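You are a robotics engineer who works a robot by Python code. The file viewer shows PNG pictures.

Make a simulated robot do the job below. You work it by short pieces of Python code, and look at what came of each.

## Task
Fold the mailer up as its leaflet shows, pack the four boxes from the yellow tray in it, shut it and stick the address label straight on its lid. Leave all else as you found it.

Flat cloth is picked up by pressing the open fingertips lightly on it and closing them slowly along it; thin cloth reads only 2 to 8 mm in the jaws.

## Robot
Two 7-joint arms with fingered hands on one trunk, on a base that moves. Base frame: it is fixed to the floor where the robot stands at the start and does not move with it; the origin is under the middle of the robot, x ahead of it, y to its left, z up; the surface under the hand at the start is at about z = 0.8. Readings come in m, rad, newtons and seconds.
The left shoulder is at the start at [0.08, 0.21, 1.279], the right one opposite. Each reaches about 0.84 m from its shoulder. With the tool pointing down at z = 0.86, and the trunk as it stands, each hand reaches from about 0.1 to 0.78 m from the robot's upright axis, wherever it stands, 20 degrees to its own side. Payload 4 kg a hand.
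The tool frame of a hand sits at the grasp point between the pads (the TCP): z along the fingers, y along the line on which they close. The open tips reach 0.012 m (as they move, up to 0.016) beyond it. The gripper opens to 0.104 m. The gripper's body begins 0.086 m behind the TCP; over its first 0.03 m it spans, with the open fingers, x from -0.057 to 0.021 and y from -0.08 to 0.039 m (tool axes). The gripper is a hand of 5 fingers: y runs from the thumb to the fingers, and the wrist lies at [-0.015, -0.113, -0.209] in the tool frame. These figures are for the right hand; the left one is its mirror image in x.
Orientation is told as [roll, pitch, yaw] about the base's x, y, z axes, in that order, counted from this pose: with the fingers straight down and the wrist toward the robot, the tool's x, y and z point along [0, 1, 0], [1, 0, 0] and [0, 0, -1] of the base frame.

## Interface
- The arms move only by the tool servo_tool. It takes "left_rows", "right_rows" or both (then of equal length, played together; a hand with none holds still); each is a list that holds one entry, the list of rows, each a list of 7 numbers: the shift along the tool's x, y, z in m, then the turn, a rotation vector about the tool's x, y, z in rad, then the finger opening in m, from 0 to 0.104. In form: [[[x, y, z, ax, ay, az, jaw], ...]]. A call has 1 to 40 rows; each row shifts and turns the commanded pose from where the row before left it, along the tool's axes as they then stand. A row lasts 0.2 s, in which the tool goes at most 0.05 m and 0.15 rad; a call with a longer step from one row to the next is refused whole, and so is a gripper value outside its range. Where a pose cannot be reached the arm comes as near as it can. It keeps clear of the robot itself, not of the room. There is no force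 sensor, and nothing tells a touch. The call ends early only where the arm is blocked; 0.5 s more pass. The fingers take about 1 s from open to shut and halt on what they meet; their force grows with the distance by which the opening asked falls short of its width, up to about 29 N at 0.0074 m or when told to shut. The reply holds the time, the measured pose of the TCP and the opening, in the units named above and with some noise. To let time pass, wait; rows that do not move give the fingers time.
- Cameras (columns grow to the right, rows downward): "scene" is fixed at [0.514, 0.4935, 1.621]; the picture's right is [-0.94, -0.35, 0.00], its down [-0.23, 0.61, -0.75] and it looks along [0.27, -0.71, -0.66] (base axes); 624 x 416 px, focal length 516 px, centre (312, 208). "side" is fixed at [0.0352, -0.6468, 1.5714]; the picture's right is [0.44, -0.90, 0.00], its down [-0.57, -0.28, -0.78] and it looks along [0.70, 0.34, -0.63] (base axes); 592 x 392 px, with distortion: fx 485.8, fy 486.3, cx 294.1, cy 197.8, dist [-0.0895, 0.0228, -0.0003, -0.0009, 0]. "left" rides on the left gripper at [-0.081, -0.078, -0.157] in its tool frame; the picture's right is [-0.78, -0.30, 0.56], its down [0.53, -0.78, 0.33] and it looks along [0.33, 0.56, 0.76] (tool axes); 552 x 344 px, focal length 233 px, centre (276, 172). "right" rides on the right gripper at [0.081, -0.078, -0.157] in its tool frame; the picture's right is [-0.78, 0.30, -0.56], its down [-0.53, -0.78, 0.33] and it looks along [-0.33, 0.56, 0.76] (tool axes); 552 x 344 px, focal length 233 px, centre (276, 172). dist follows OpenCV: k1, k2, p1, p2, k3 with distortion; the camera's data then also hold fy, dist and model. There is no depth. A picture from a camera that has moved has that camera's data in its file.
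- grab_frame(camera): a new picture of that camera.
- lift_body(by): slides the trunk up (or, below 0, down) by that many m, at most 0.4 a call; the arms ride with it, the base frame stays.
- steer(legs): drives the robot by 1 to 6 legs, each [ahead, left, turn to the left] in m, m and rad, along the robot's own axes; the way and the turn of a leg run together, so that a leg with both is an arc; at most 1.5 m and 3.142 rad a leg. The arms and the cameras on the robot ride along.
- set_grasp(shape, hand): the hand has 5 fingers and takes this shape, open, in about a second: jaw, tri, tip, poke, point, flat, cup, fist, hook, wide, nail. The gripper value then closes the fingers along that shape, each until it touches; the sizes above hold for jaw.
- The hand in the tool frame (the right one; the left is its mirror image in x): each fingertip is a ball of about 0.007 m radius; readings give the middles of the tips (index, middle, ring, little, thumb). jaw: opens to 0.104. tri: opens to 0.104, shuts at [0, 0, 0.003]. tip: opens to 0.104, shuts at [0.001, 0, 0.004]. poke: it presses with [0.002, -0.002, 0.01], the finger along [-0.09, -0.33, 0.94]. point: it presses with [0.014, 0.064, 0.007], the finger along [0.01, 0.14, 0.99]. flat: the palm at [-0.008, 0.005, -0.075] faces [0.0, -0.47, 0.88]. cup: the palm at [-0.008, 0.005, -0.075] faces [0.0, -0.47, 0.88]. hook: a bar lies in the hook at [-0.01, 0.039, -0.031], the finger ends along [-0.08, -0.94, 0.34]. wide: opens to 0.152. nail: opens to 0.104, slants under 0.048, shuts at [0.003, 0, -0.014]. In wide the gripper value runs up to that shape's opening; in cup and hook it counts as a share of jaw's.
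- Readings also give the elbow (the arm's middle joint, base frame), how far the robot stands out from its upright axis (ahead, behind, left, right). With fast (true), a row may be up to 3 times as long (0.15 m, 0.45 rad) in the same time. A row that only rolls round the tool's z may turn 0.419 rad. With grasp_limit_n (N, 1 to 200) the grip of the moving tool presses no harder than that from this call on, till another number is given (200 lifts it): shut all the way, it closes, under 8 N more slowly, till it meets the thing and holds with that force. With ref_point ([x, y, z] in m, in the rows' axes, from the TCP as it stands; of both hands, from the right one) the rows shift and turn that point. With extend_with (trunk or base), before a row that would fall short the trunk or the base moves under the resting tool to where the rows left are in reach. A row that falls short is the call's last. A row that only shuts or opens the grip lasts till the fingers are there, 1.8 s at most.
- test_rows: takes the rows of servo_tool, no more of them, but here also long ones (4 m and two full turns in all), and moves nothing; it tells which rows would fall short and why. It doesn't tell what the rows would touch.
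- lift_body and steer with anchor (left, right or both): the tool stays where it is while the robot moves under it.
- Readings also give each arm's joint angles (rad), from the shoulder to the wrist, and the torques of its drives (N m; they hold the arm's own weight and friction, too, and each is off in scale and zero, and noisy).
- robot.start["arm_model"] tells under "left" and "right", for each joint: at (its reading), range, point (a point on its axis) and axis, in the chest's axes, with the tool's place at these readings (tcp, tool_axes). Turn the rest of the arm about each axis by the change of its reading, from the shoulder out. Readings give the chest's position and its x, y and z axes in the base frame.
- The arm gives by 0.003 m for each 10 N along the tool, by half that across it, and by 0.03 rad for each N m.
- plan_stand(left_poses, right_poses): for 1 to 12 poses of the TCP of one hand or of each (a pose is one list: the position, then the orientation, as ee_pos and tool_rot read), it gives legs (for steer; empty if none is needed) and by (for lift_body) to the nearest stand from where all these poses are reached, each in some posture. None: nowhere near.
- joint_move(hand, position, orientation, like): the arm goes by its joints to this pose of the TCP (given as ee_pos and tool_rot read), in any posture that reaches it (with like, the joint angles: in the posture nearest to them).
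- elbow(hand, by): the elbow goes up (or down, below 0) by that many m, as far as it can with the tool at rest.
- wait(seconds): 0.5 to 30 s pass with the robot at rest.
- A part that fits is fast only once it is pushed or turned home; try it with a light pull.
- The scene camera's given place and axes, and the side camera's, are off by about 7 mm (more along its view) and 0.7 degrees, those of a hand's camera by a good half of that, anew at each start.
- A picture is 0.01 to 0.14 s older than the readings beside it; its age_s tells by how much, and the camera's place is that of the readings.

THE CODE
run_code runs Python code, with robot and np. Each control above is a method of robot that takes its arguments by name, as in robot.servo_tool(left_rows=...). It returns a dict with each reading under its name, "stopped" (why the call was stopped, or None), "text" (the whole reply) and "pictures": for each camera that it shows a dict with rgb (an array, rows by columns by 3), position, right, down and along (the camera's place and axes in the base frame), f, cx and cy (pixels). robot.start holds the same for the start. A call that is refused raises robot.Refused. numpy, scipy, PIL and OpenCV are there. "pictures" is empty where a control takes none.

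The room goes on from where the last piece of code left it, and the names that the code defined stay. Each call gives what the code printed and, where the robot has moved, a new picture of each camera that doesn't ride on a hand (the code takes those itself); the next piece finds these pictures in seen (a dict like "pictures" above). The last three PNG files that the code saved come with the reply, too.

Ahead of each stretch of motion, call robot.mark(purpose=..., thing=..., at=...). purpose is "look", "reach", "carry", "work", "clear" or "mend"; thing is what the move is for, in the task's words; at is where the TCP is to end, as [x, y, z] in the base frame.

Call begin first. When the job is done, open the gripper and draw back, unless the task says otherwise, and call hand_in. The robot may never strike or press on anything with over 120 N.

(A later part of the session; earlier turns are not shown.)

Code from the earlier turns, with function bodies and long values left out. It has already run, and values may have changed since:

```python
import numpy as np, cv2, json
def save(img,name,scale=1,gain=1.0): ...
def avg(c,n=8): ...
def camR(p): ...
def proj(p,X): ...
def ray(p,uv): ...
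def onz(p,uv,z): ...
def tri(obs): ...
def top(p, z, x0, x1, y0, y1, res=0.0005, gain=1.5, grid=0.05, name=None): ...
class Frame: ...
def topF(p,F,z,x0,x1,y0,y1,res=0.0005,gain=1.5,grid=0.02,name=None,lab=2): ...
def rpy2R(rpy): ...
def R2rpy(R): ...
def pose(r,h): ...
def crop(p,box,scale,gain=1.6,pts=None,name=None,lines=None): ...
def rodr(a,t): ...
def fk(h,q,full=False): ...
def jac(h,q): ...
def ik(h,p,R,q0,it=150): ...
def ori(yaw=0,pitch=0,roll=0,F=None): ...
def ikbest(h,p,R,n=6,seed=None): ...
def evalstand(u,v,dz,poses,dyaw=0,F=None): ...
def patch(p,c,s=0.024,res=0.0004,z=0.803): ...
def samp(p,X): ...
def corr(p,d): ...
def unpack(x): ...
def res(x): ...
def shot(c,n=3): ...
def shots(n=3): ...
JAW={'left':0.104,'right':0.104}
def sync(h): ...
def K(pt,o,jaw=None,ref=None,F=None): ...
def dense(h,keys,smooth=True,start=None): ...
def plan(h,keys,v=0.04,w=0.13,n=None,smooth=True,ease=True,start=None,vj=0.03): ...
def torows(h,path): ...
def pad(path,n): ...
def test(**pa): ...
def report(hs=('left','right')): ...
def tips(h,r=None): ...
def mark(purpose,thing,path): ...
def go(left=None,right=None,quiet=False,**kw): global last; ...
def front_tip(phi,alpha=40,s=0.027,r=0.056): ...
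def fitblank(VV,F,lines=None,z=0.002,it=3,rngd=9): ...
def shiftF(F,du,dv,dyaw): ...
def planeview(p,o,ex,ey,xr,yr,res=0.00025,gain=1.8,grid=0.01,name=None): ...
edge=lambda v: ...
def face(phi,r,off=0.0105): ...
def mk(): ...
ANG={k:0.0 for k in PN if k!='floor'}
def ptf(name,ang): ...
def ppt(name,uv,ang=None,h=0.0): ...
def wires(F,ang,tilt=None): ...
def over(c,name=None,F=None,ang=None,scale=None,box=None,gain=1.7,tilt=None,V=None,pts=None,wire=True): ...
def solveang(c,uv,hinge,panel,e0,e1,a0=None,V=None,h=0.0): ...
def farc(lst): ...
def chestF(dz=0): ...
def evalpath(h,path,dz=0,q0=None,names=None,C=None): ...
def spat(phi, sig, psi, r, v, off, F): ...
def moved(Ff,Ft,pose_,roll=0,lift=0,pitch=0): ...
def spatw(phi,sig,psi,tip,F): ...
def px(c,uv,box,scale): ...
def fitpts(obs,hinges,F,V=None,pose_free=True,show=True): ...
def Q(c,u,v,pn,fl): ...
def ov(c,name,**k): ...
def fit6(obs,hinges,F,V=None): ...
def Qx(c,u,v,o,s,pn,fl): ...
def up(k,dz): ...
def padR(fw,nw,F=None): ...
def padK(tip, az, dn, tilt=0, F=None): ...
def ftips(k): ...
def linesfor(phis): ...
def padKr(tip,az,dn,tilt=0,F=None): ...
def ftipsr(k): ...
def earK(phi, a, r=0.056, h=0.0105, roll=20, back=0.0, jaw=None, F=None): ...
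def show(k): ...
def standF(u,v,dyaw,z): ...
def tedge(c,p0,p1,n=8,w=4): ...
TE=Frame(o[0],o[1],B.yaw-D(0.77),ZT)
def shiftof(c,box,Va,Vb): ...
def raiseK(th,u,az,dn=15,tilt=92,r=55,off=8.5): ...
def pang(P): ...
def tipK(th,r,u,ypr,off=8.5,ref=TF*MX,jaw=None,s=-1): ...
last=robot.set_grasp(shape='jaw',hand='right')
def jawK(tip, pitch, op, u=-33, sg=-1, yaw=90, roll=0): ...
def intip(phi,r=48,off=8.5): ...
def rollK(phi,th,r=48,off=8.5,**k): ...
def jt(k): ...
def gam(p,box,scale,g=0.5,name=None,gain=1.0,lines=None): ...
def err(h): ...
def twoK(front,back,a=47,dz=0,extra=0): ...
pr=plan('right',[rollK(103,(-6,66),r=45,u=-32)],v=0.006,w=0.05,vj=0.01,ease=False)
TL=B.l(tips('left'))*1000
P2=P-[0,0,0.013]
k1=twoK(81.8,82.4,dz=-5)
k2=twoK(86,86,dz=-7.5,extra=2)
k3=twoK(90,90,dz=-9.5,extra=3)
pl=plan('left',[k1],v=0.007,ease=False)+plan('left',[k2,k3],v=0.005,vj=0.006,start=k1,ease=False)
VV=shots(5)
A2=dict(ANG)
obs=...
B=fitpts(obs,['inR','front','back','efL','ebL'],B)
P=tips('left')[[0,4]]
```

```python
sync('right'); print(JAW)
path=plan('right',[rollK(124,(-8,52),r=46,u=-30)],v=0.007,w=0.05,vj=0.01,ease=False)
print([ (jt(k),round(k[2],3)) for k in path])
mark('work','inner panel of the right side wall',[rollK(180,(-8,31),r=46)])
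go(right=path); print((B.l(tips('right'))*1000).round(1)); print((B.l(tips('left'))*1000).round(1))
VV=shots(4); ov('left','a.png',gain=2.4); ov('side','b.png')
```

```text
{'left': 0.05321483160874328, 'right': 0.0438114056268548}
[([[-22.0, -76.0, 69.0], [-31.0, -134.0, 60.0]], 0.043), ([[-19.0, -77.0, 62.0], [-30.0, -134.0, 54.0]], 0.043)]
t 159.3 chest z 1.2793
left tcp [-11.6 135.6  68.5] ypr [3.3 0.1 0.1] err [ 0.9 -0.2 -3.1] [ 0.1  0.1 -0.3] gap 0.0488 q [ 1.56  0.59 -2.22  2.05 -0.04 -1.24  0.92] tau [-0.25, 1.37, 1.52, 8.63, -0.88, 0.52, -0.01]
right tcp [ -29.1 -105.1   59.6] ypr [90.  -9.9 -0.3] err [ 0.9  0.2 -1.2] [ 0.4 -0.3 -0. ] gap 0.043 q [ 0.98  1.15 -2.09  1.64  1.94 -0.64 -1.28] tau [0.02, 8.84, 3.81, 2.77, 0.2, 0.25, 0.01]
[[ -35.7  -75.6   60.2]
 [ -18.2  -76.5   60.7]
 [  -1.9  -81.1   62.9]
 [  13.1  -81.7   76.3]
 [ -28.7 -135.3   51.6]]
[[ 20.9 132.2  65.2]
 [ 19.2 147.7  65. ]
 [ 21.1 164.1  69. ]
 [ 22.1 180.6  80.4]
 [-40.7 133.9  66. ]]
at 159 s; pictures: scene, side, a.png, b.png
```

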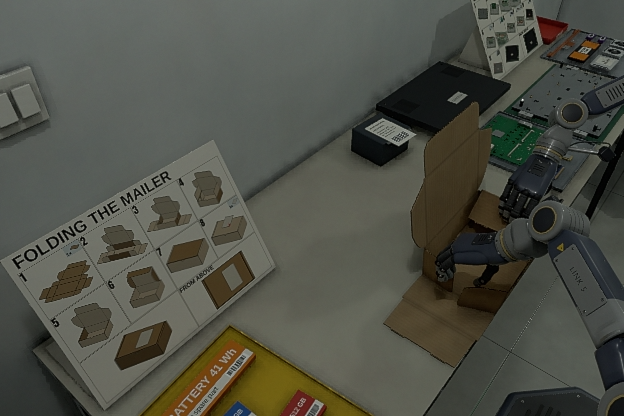

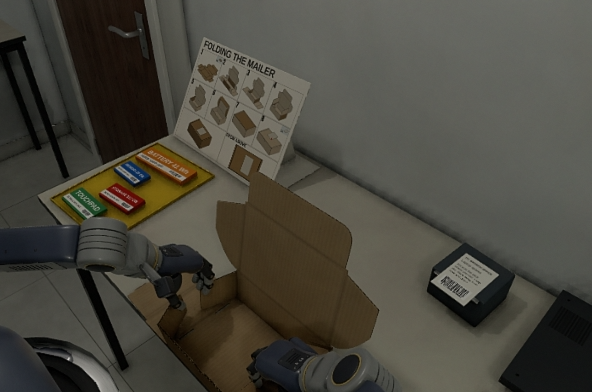

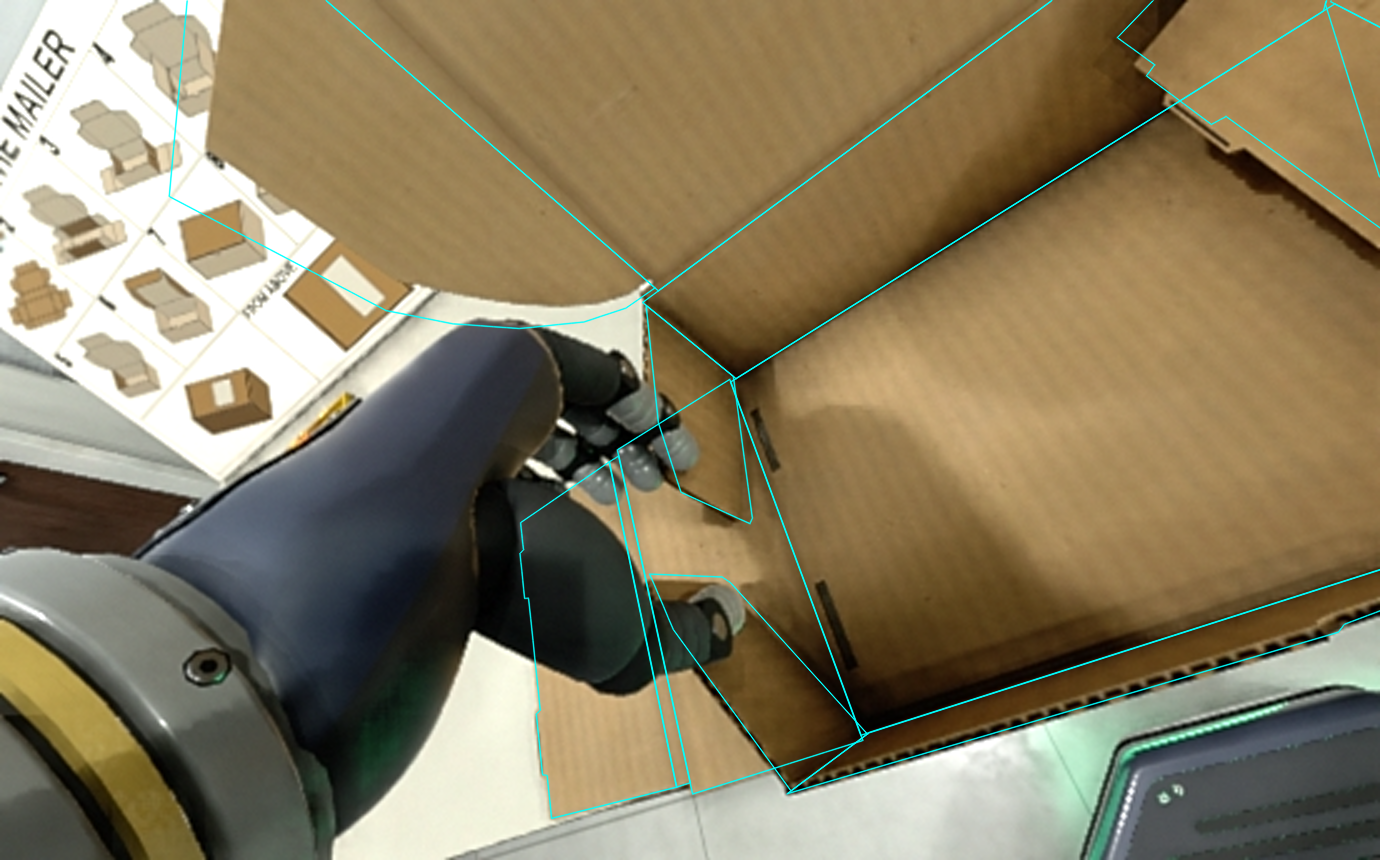

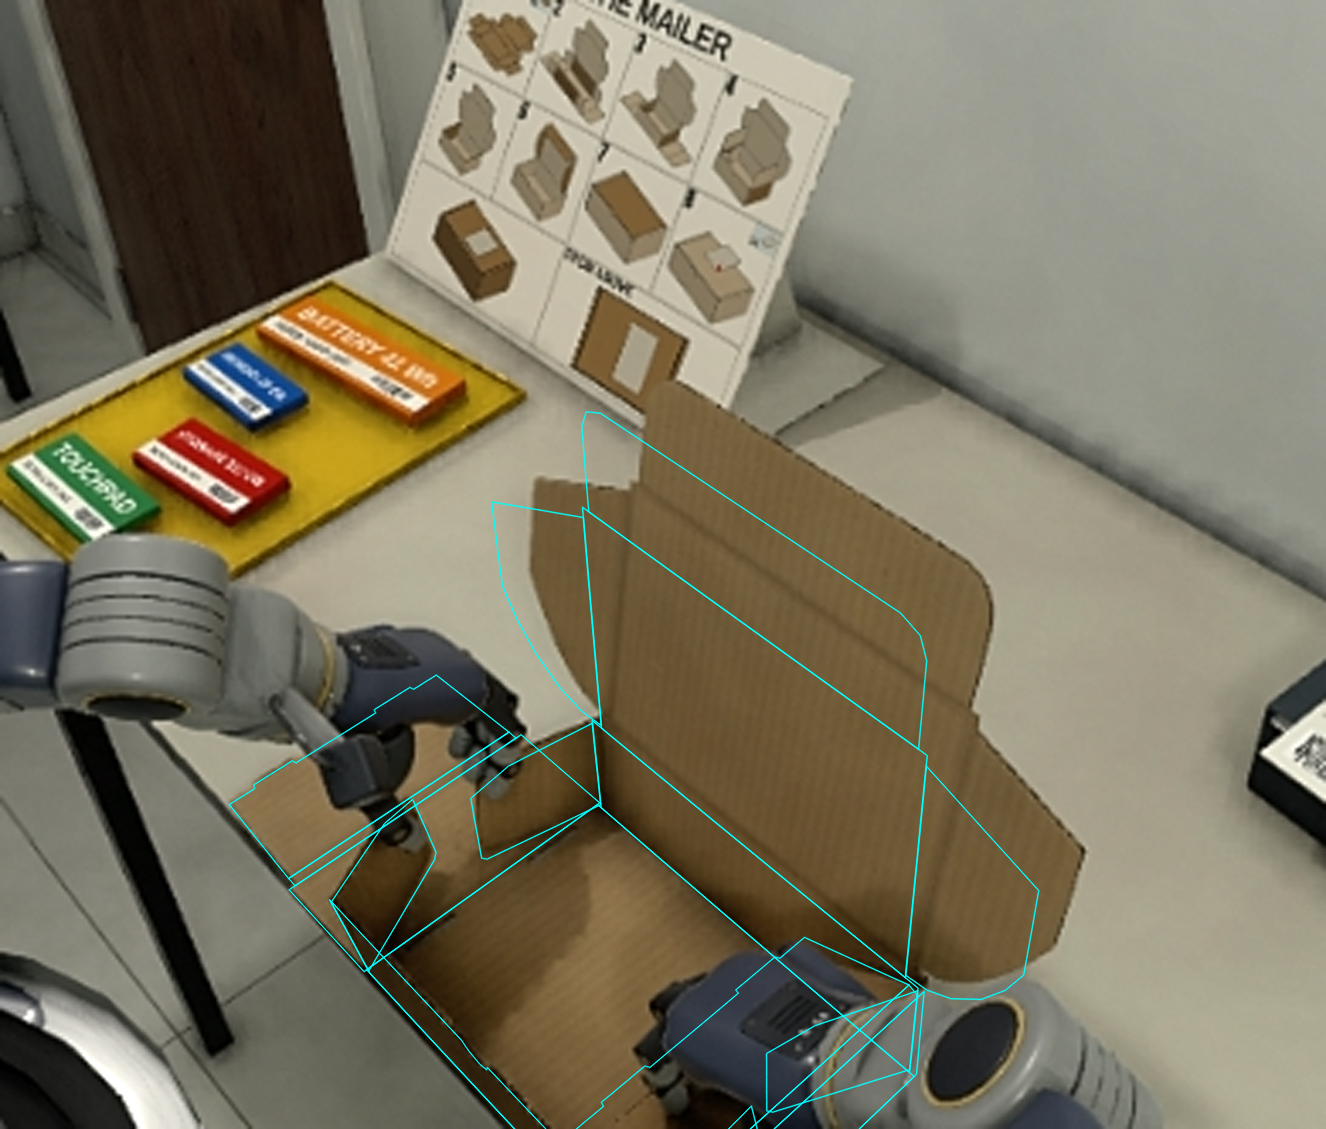

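```python
for phi,th in ((142,(-9,45)),(160,(-9,38))):
    path=plan('right',[rollK(phi,th,r=47,u=-30)],v=0.008,w=0.05,vj=0.007,ease=False)
    print([ (jt(k),round(k[2],3)) for k in path])
    go(right=path,quiet=True); report(('right',)); print((B.l(tips('right'))*1000).round(1)[[0,1,4]])
    if np.linalg.norm(err('right'))>5 or last['right_finger_gap']-JAW['right']>0.005: print('resists'); break
VV=shots(4); ANG.update(back=82.5,front=84,spR=75,inR=85,efR=90,ebR=90); ov('left','a.png',gain=2.4); ov('side','b.png'); ov('right','c.png',gain=2.2)
```

```text
[([[-19.0, -79.0, 57.0], [-30.0, -134.0, 52.0]], 0.041), ([[-19.0, -81.0, 52.0], [-30.0, -135.0, 49.0]], 0.038), ([[-19.0, -83.0, 47.0], [-30.0, -135.0, 47.0]], 0.036)]
right tcp [ -29.  -108.4   48.6] ypr [90.2 -3.1 -0.3] err [ 1.   0.4 -1.7] [ 0.3 -0.3  0.2] gap 0.0335 q [ 0.86  1.24 -2.15  1.65  1.85 -0.56 -1.09] tau [-0.77, 8.38, 4.34, 2.59, 0.4, 0.49, -0.02]
[[ -34.8  -85.2   45.3]
 [ -18.1  -85.1   47.1]
 [ -29.3 -128.    45.1]]
[([[-19.0, -89.0, 42.0], [-30.0, -135.0, 44.0]], 0.031), ([[-19.0, -95.0, 37.0], [-30.0, -135.0, 40.0]], 0.025)]
right tcp [ -28.1 -113.9   40.2] ypr [89.7  1.3 -0.2] err [ 1.9  0.2 -1.3] [ 0.2 -0.2 -0.3] gap 0.0231 q [ 0.79  1.29 -2.19  1.65  1.78 -0.52 -0.96] tau [-0.93, 9.18, 3.77, 2.33, 0.09, 0.57, 0.03]
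[[ -33.9  -98.5   37. ]
 [ -16.9  -98.4   38. ]
 [ -28.1 -123.6   41. ]]
at 162 s; pictures: scene, side, a.png, b.png, c.png
```

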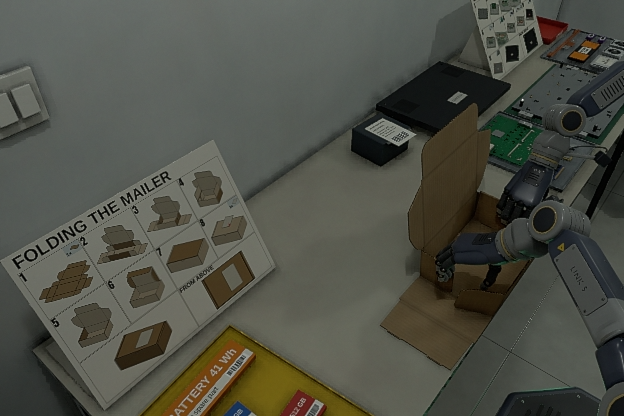

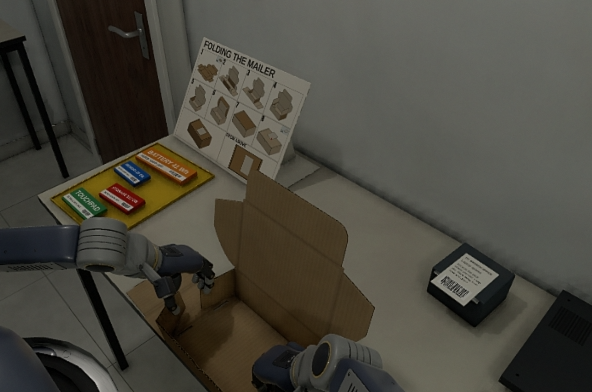

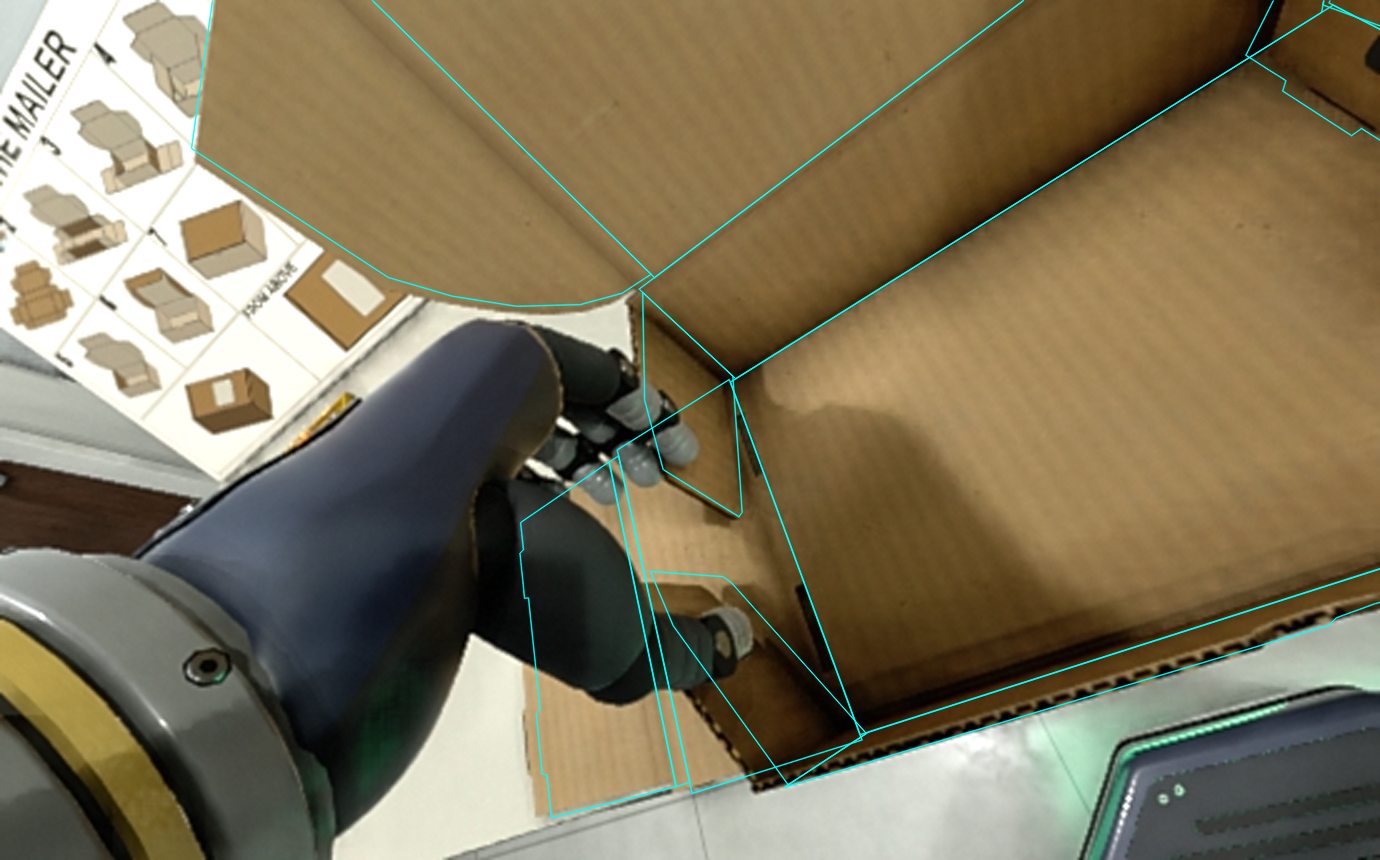

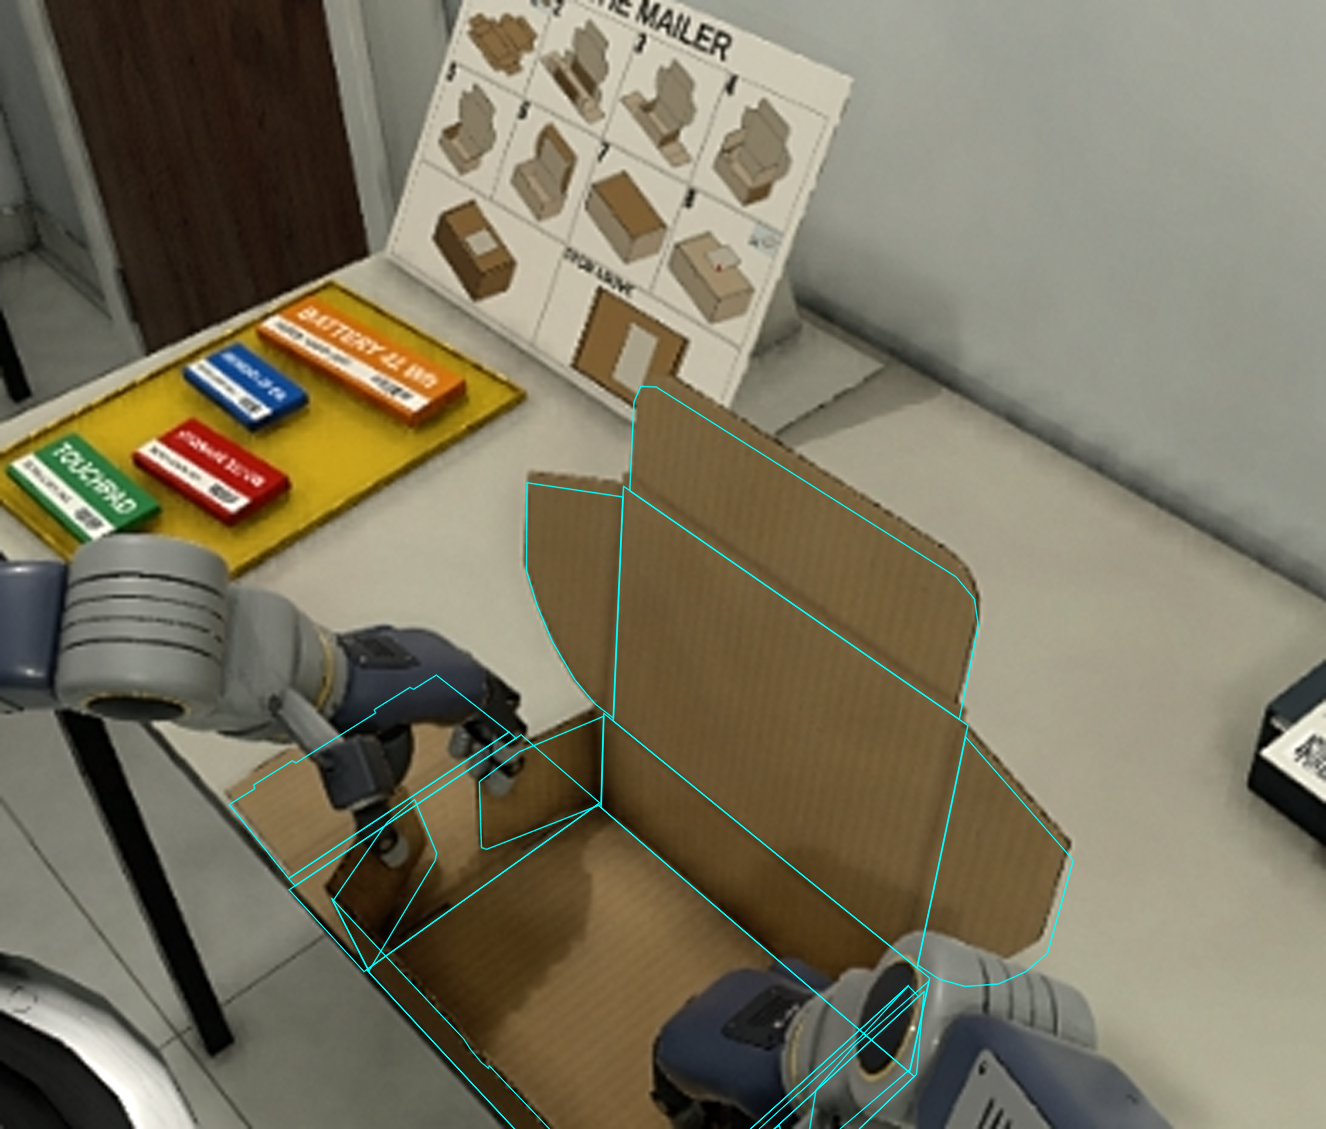

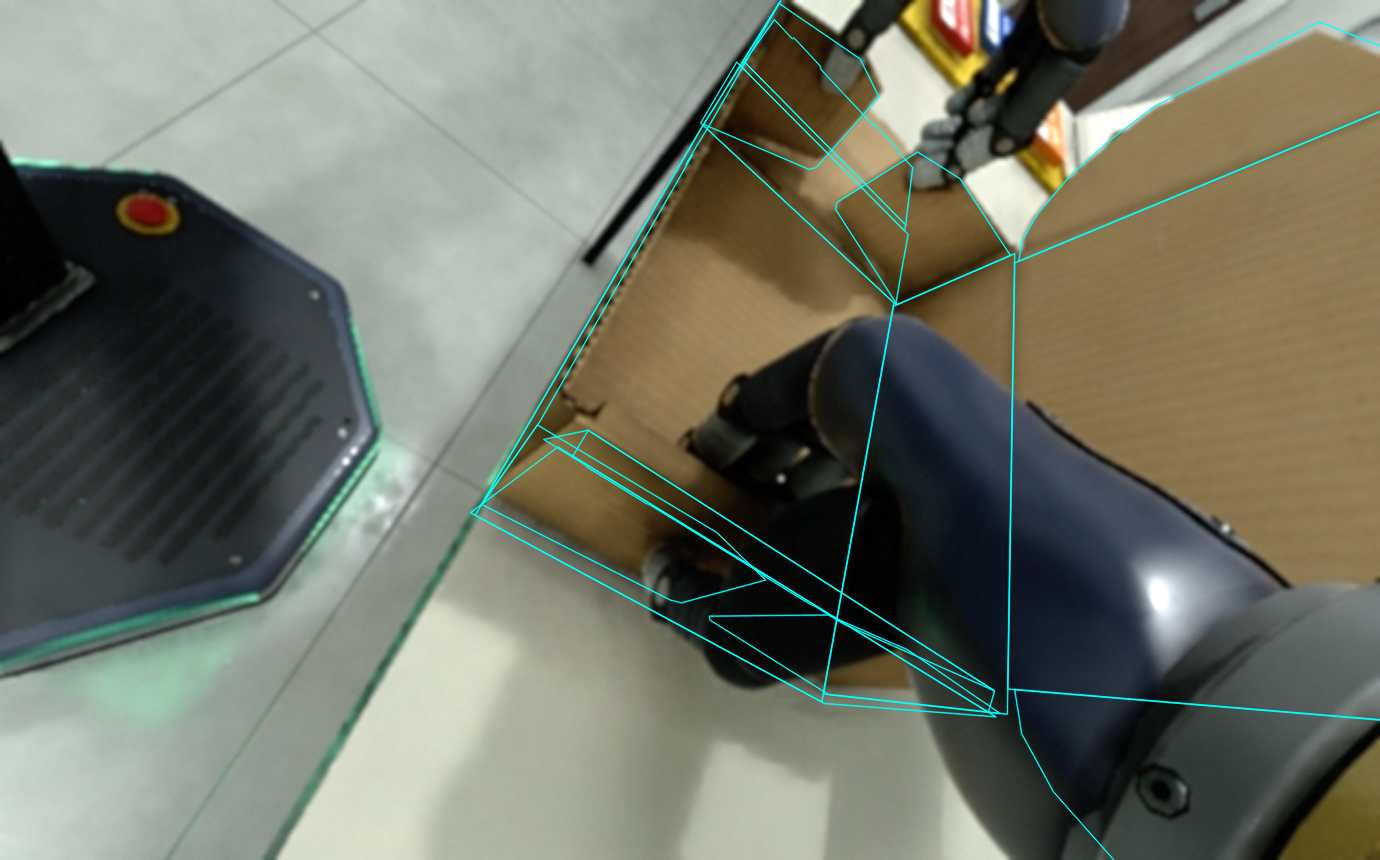

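```python
print(last['right_fingertips'],last['right_finger_gap'],JAW)
VV=shots(6)
gam(VV['left'],(452,0,552,80),12,0.7,'a.png',2.6)
gam(VV['right'],(180,120,400,300),6,0.7,'b.png',2.6)
gam(VV['scene'],(455,175,560,255),12,0.7,'c.png',2.8)
```

```text
[[0.0059, 0.0154, 0.0028], [-0.0111, 0.0156, 0.0019], [-0.0267, 0.0191, -0.0007], [-0.0421, 0.0178, -0.0129], [-0.0001, -0.0097, -0.0006]] 0.0231 {'left': 0.05321483160874328, 'right': 0.02496959500490984}
at 162 s; pictures: a.png, b.png, c.png
```

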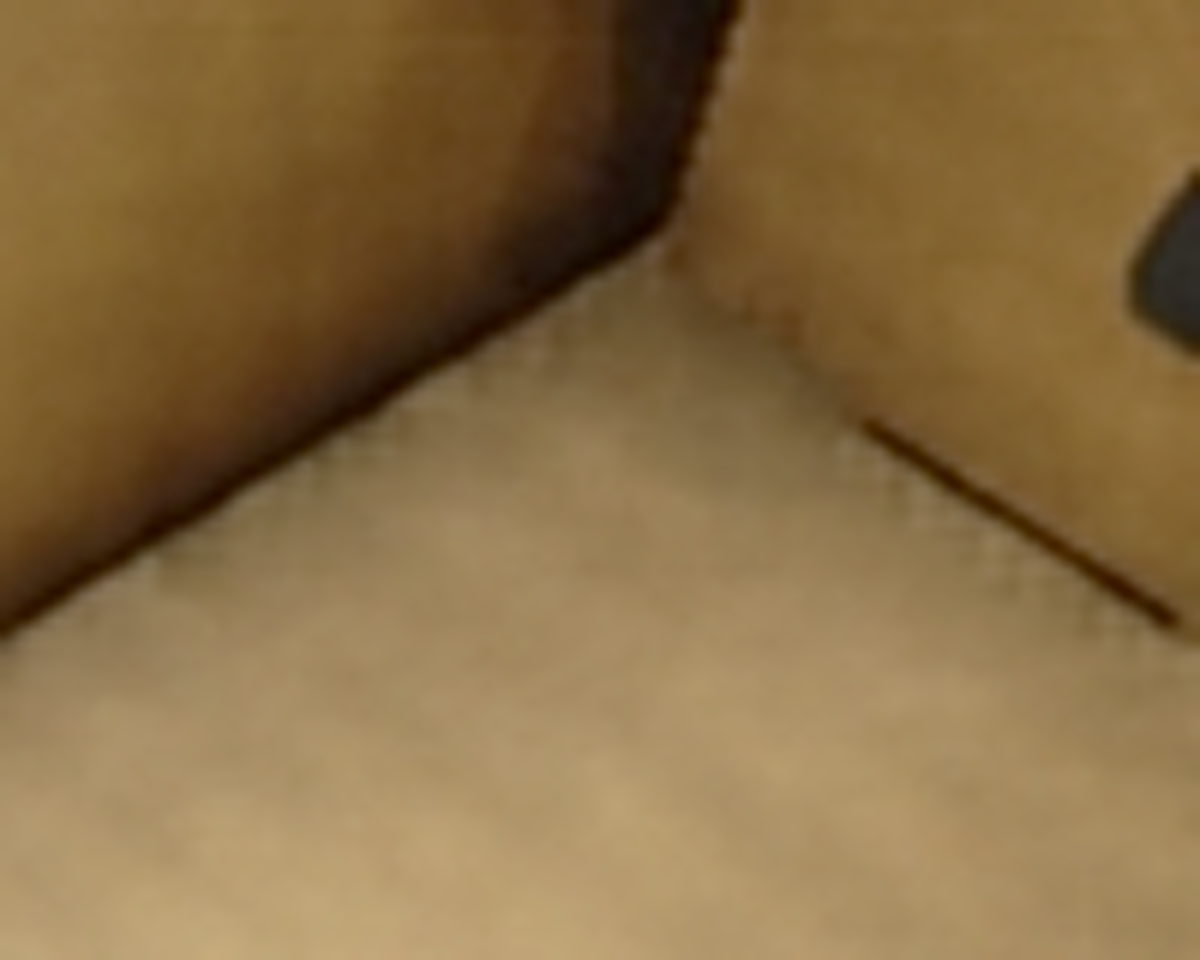

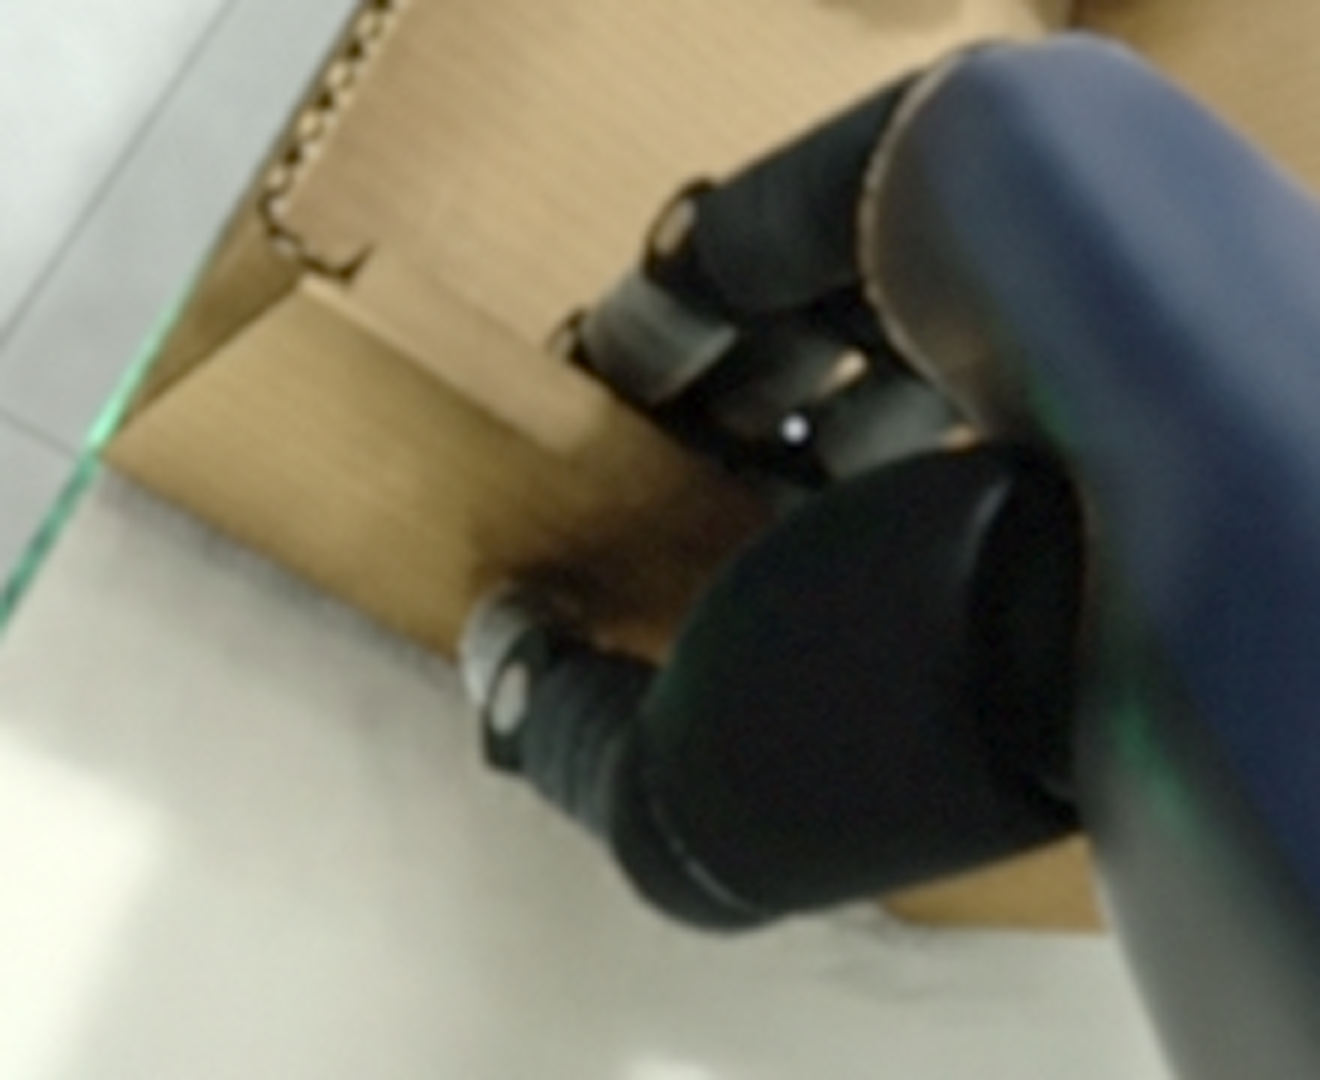

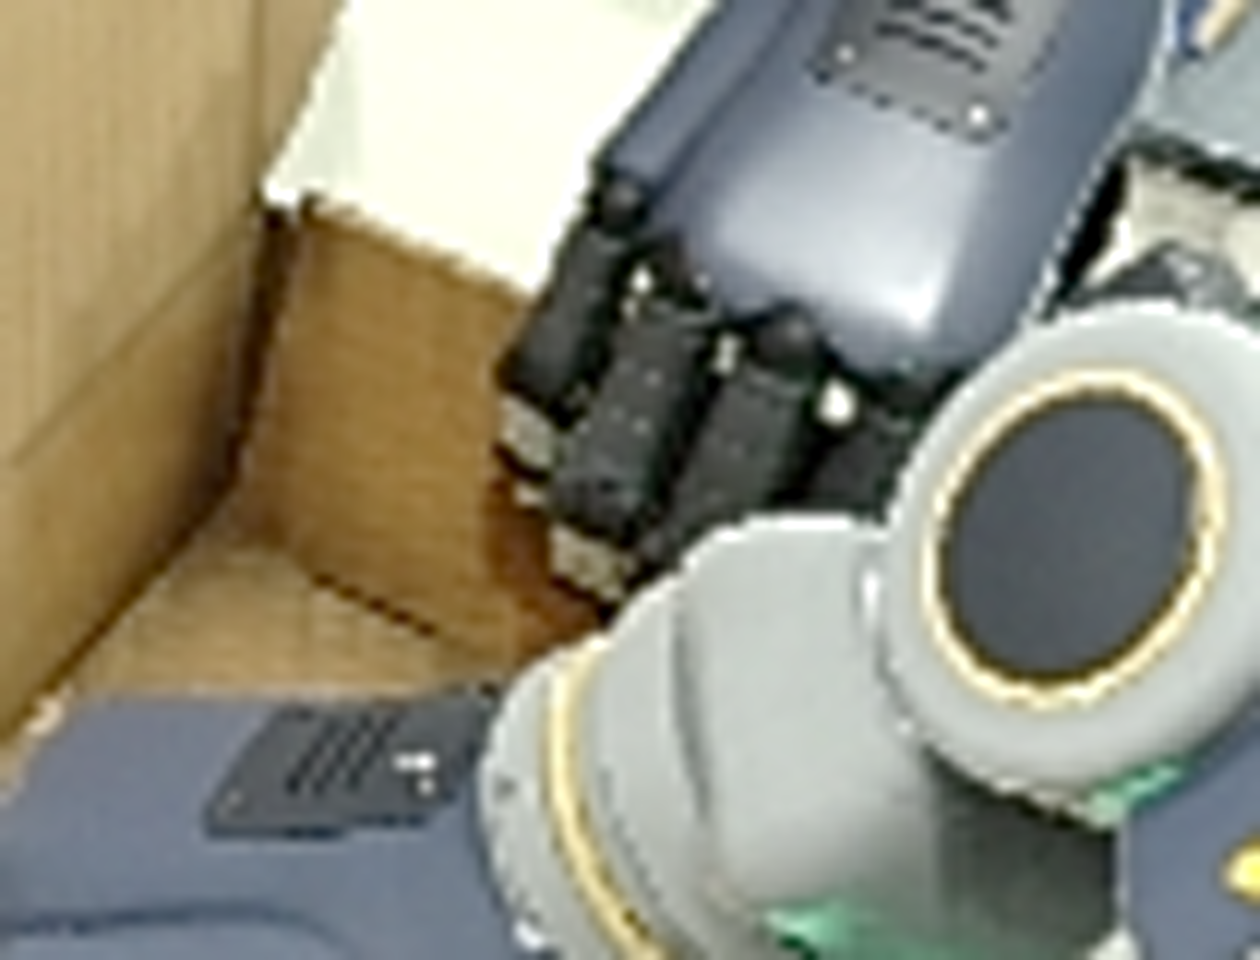

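```python
oa=(452,0); ob=(180,120); oc=(455,175)
ANG.update(spR=85,inR=90,front=85)
obs=[Qx('left',665,250,oa,12,'inR',(75.5,-280)),Qx('scene',308,205,oc,12,'inR',(79,-208.2)),Qx('scene',225,520,oc,12,'inR',(75.5,-280)),
Qx('right',303,283,ob,6,'outR',(-83,-201.2)),Qx('right',100,455,ob,6,'outR',(-83,-125.7)),Qx('right',265,205,ob,6,'front',(-156.5,-122.4)),Qx('right',372,250,ob,6,'inR',(-79,-208.2)),
Q('side',528,471,'dL',(287,180)),Q('side',1070,843,'dR',(287,-180)),Q('side',226,792,'inL',(-75.5,280)),Q('left',195,160,'dL',(287,180)),Q('left',535,816,'inL',(-75.5,280)),Q('left',753,790,'front',(-156.5,122.4)),Q('side',326,888,'front',(-156.5,122.4)),Q('left',630,298,'back',(156.3,122.4)),Q('right',1320,33,'dL',(287,180))]
B=fitpts(obs,['inR','spR','outR','front','back'],B)
print(TE.l(B.o)*1000,np.degrees(B.yaw-TE.yaw))
print((B.l(tips('right'))*1000).round(1)); report()
sl=[B.w(np.array([[u0,-118,3],[u1,-118,3],[u1,-122,3],[u0,-122,3],[u0,-118,3]])/1000) for u0,u1 in ((27,61),(-27,-61))]
gam(VV['left'],(452,0,552,80),12,0.7,'a.png',2.6,lines=wires(B,ANG)+sl)
gam(VV['scene'],(455,175,560,255),12,0.7,'b.png',2.8,lines=wires(B,ANG)+sl)
```

```text
shift [1.4 9. ] -0.24 {'inR': 87.1, 'spR': 86.8, 'outR': 89.4, 'front': 83.6, 'back': 80.6} res [1.1 0.7 0.2 0.2 2.  1.8 0.7 0.7 0.9 0.4 3.6 0.5 0.9 0.8 3.4 1.3]
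[81.11097179 23.83306809  0.        ] 0.19268016151596154
[[ -34.9 -107.7   37. ]
 [ -17.9 -107.5   38. ]
 [  -2.3 -103.9   40.6]
 [  13.1 -105.    52.8]
 [ -28.9 -132.7   41. ]]
left tcp [-13.7 126.2  68.7] ypr [3.6 0.  0.1] err [ 0.7 -0.5 -2.9] [ 0.1  0.  -0.3] gap 0.0518 q [ 1.56  0.59 -2.22  2.05 -0.04 -1.23  0.92] tau [0.44, 1.52, 1.87, 8.04, -0.84, 0.61, -0.02]
right tcp [ -29.  -123.    40.2] ypr [89.9  1.3 -0.2] err [ 1.9  0.2 -1.3] [ 0.2 -0.2 -0.3] gap 0.0231 q [ 0.79  1.29 -2.19  1.65  1.78 -0.52 -0.96] tau [-0.93, 9.18, 3.77, 2.33, 0.09, 0.57, 0.03]
at 162 s; pictures: a.png, b.png
```

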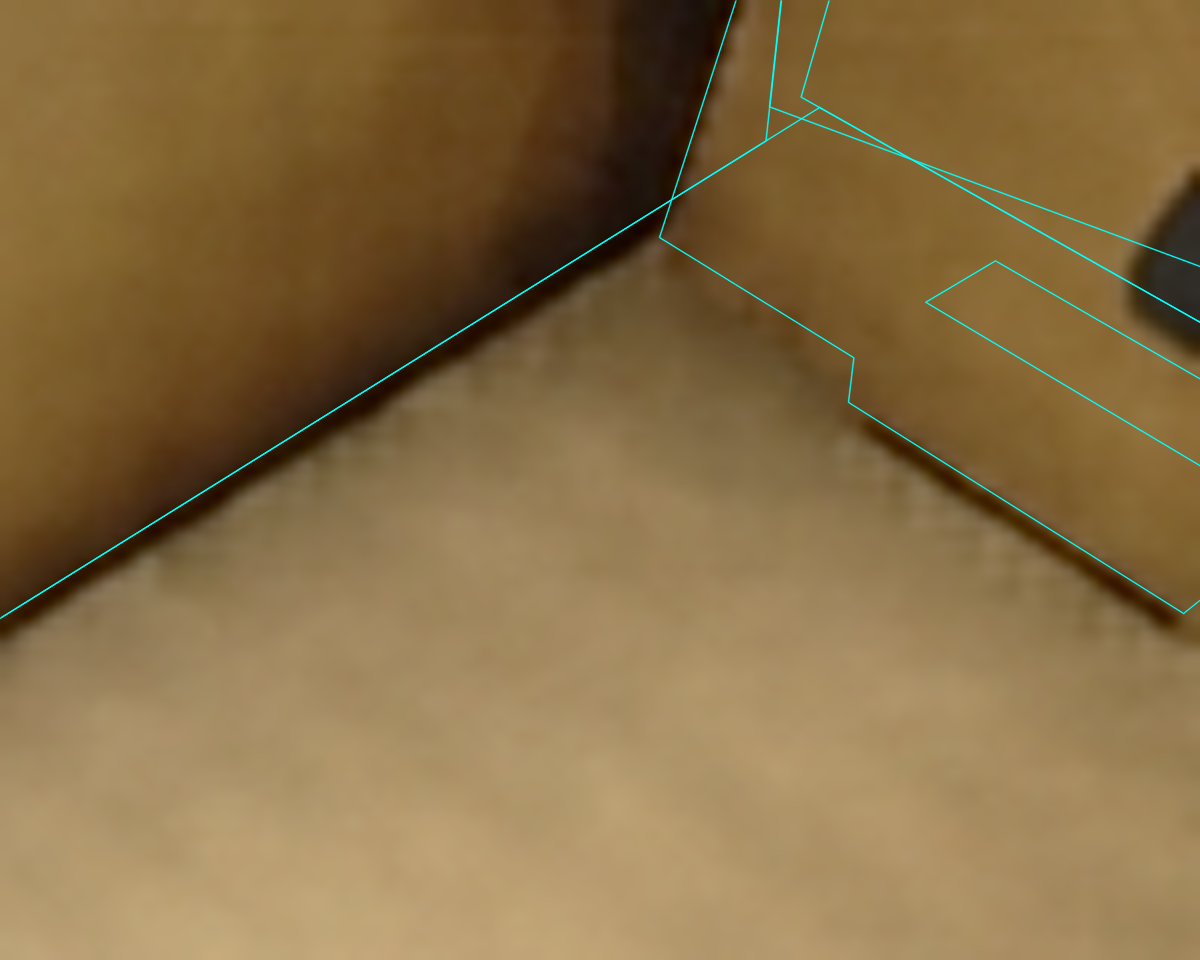

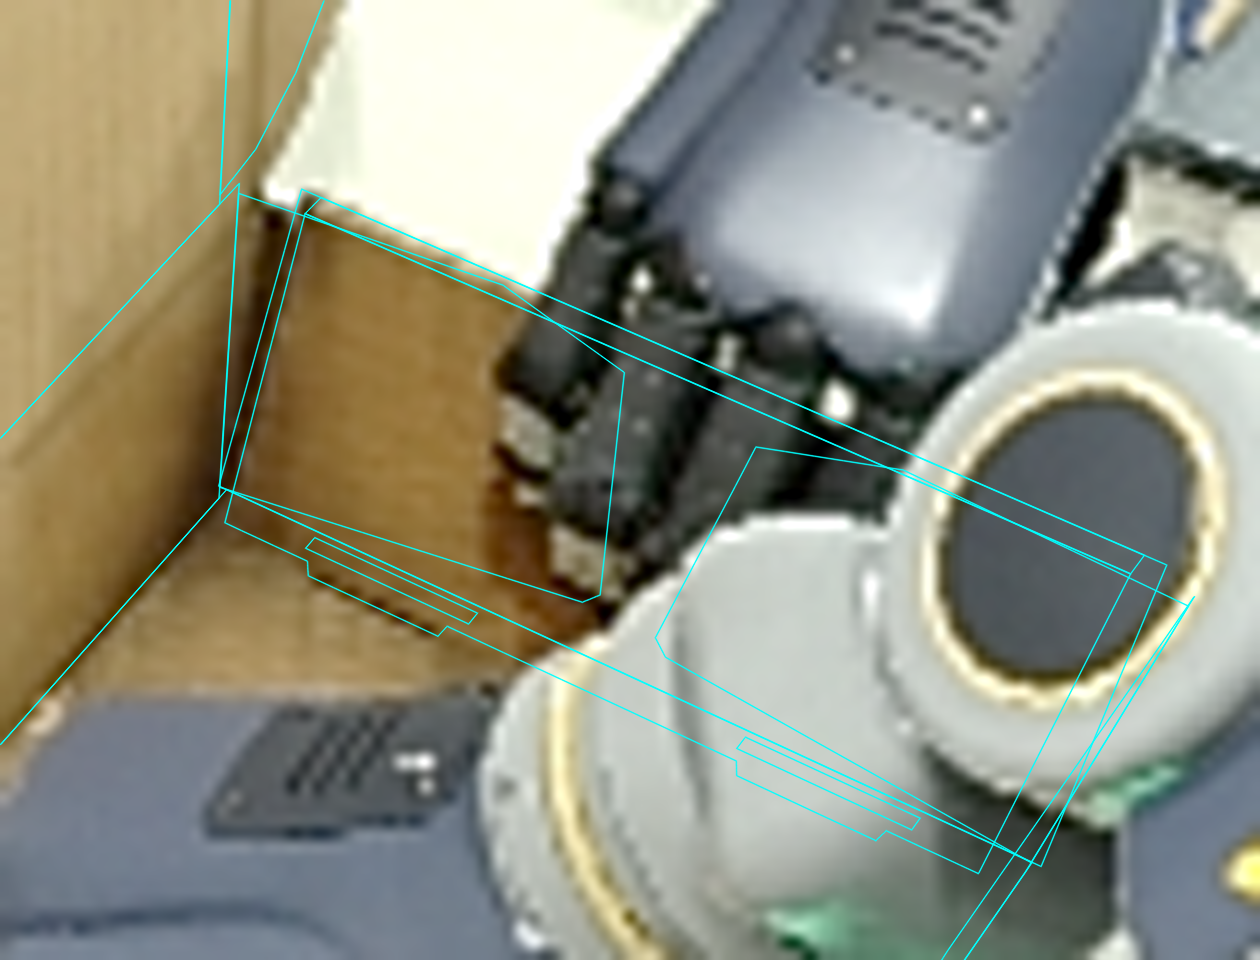

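```python
k=K((-0.030,-0.1225,0.037),(90,0,0),jaw=0.0)
path=plan('right',[k],v=0.004,w=0.05,vj=0.009,ease=False); path=path+[path[-1]]
mark('work','tabs of the right inner panel',path); go(right=path); print((B.l(tips('right'))*1000).round(1))
VV=shots(6); ANG.update(spR=90,inR=90,outR=90)
gam(VV['left'],(452,0,552,80),12,0.7,'a.png',2.6,lines=wires(B,ANG)+sl)
gam(VV['scene'],(455,175,560,255),12,0.7,'b.png',2.8,lines=wires(B,ANG)+sl)
gam(VV['right'],(180,120,400,300),6,0.7,'c.png',2.6,lines=wires(B,ANG))
```

```text
t 162.9 chest z 1.2797
left tcp [-13.9 126.   68.7] ypr [3.6 0.  0.1] err [ 0.5 -0.7 -2.9] [ 0.1  0.  -0.3] gap 0.0518 q [ 1.56  0.59 -2.22  2.05 -0.04 -1.23  0.92] tau [0.34, 1.09, 1.83, 8.12, -0.79, 0.52, -0.06]
right tcp [ -29.  -121.7   38.4] ypr [90.   0.  -0.5] err [1.  0.8 1.4] [-0.  -0.5 -0. ] gap 0.0154 q [ 0.81  1.26 -2.18  1.64  1.79 -0.53 -1.  ] tau [-1.22, 7.86, 2.57, 0.52, -0.21, 0.38, -0.14]
[[ -33.6 -109.4   35.4]
 [ -18.3 -109.1   36.7]
 [  -2.3 -108.9   39.9]
 [  14.2 -108.5   51.9]
 [ -29.2 -130.1   37.2]]
at 163 s; pictures: scene, side, a.png, b.png, c.png
```

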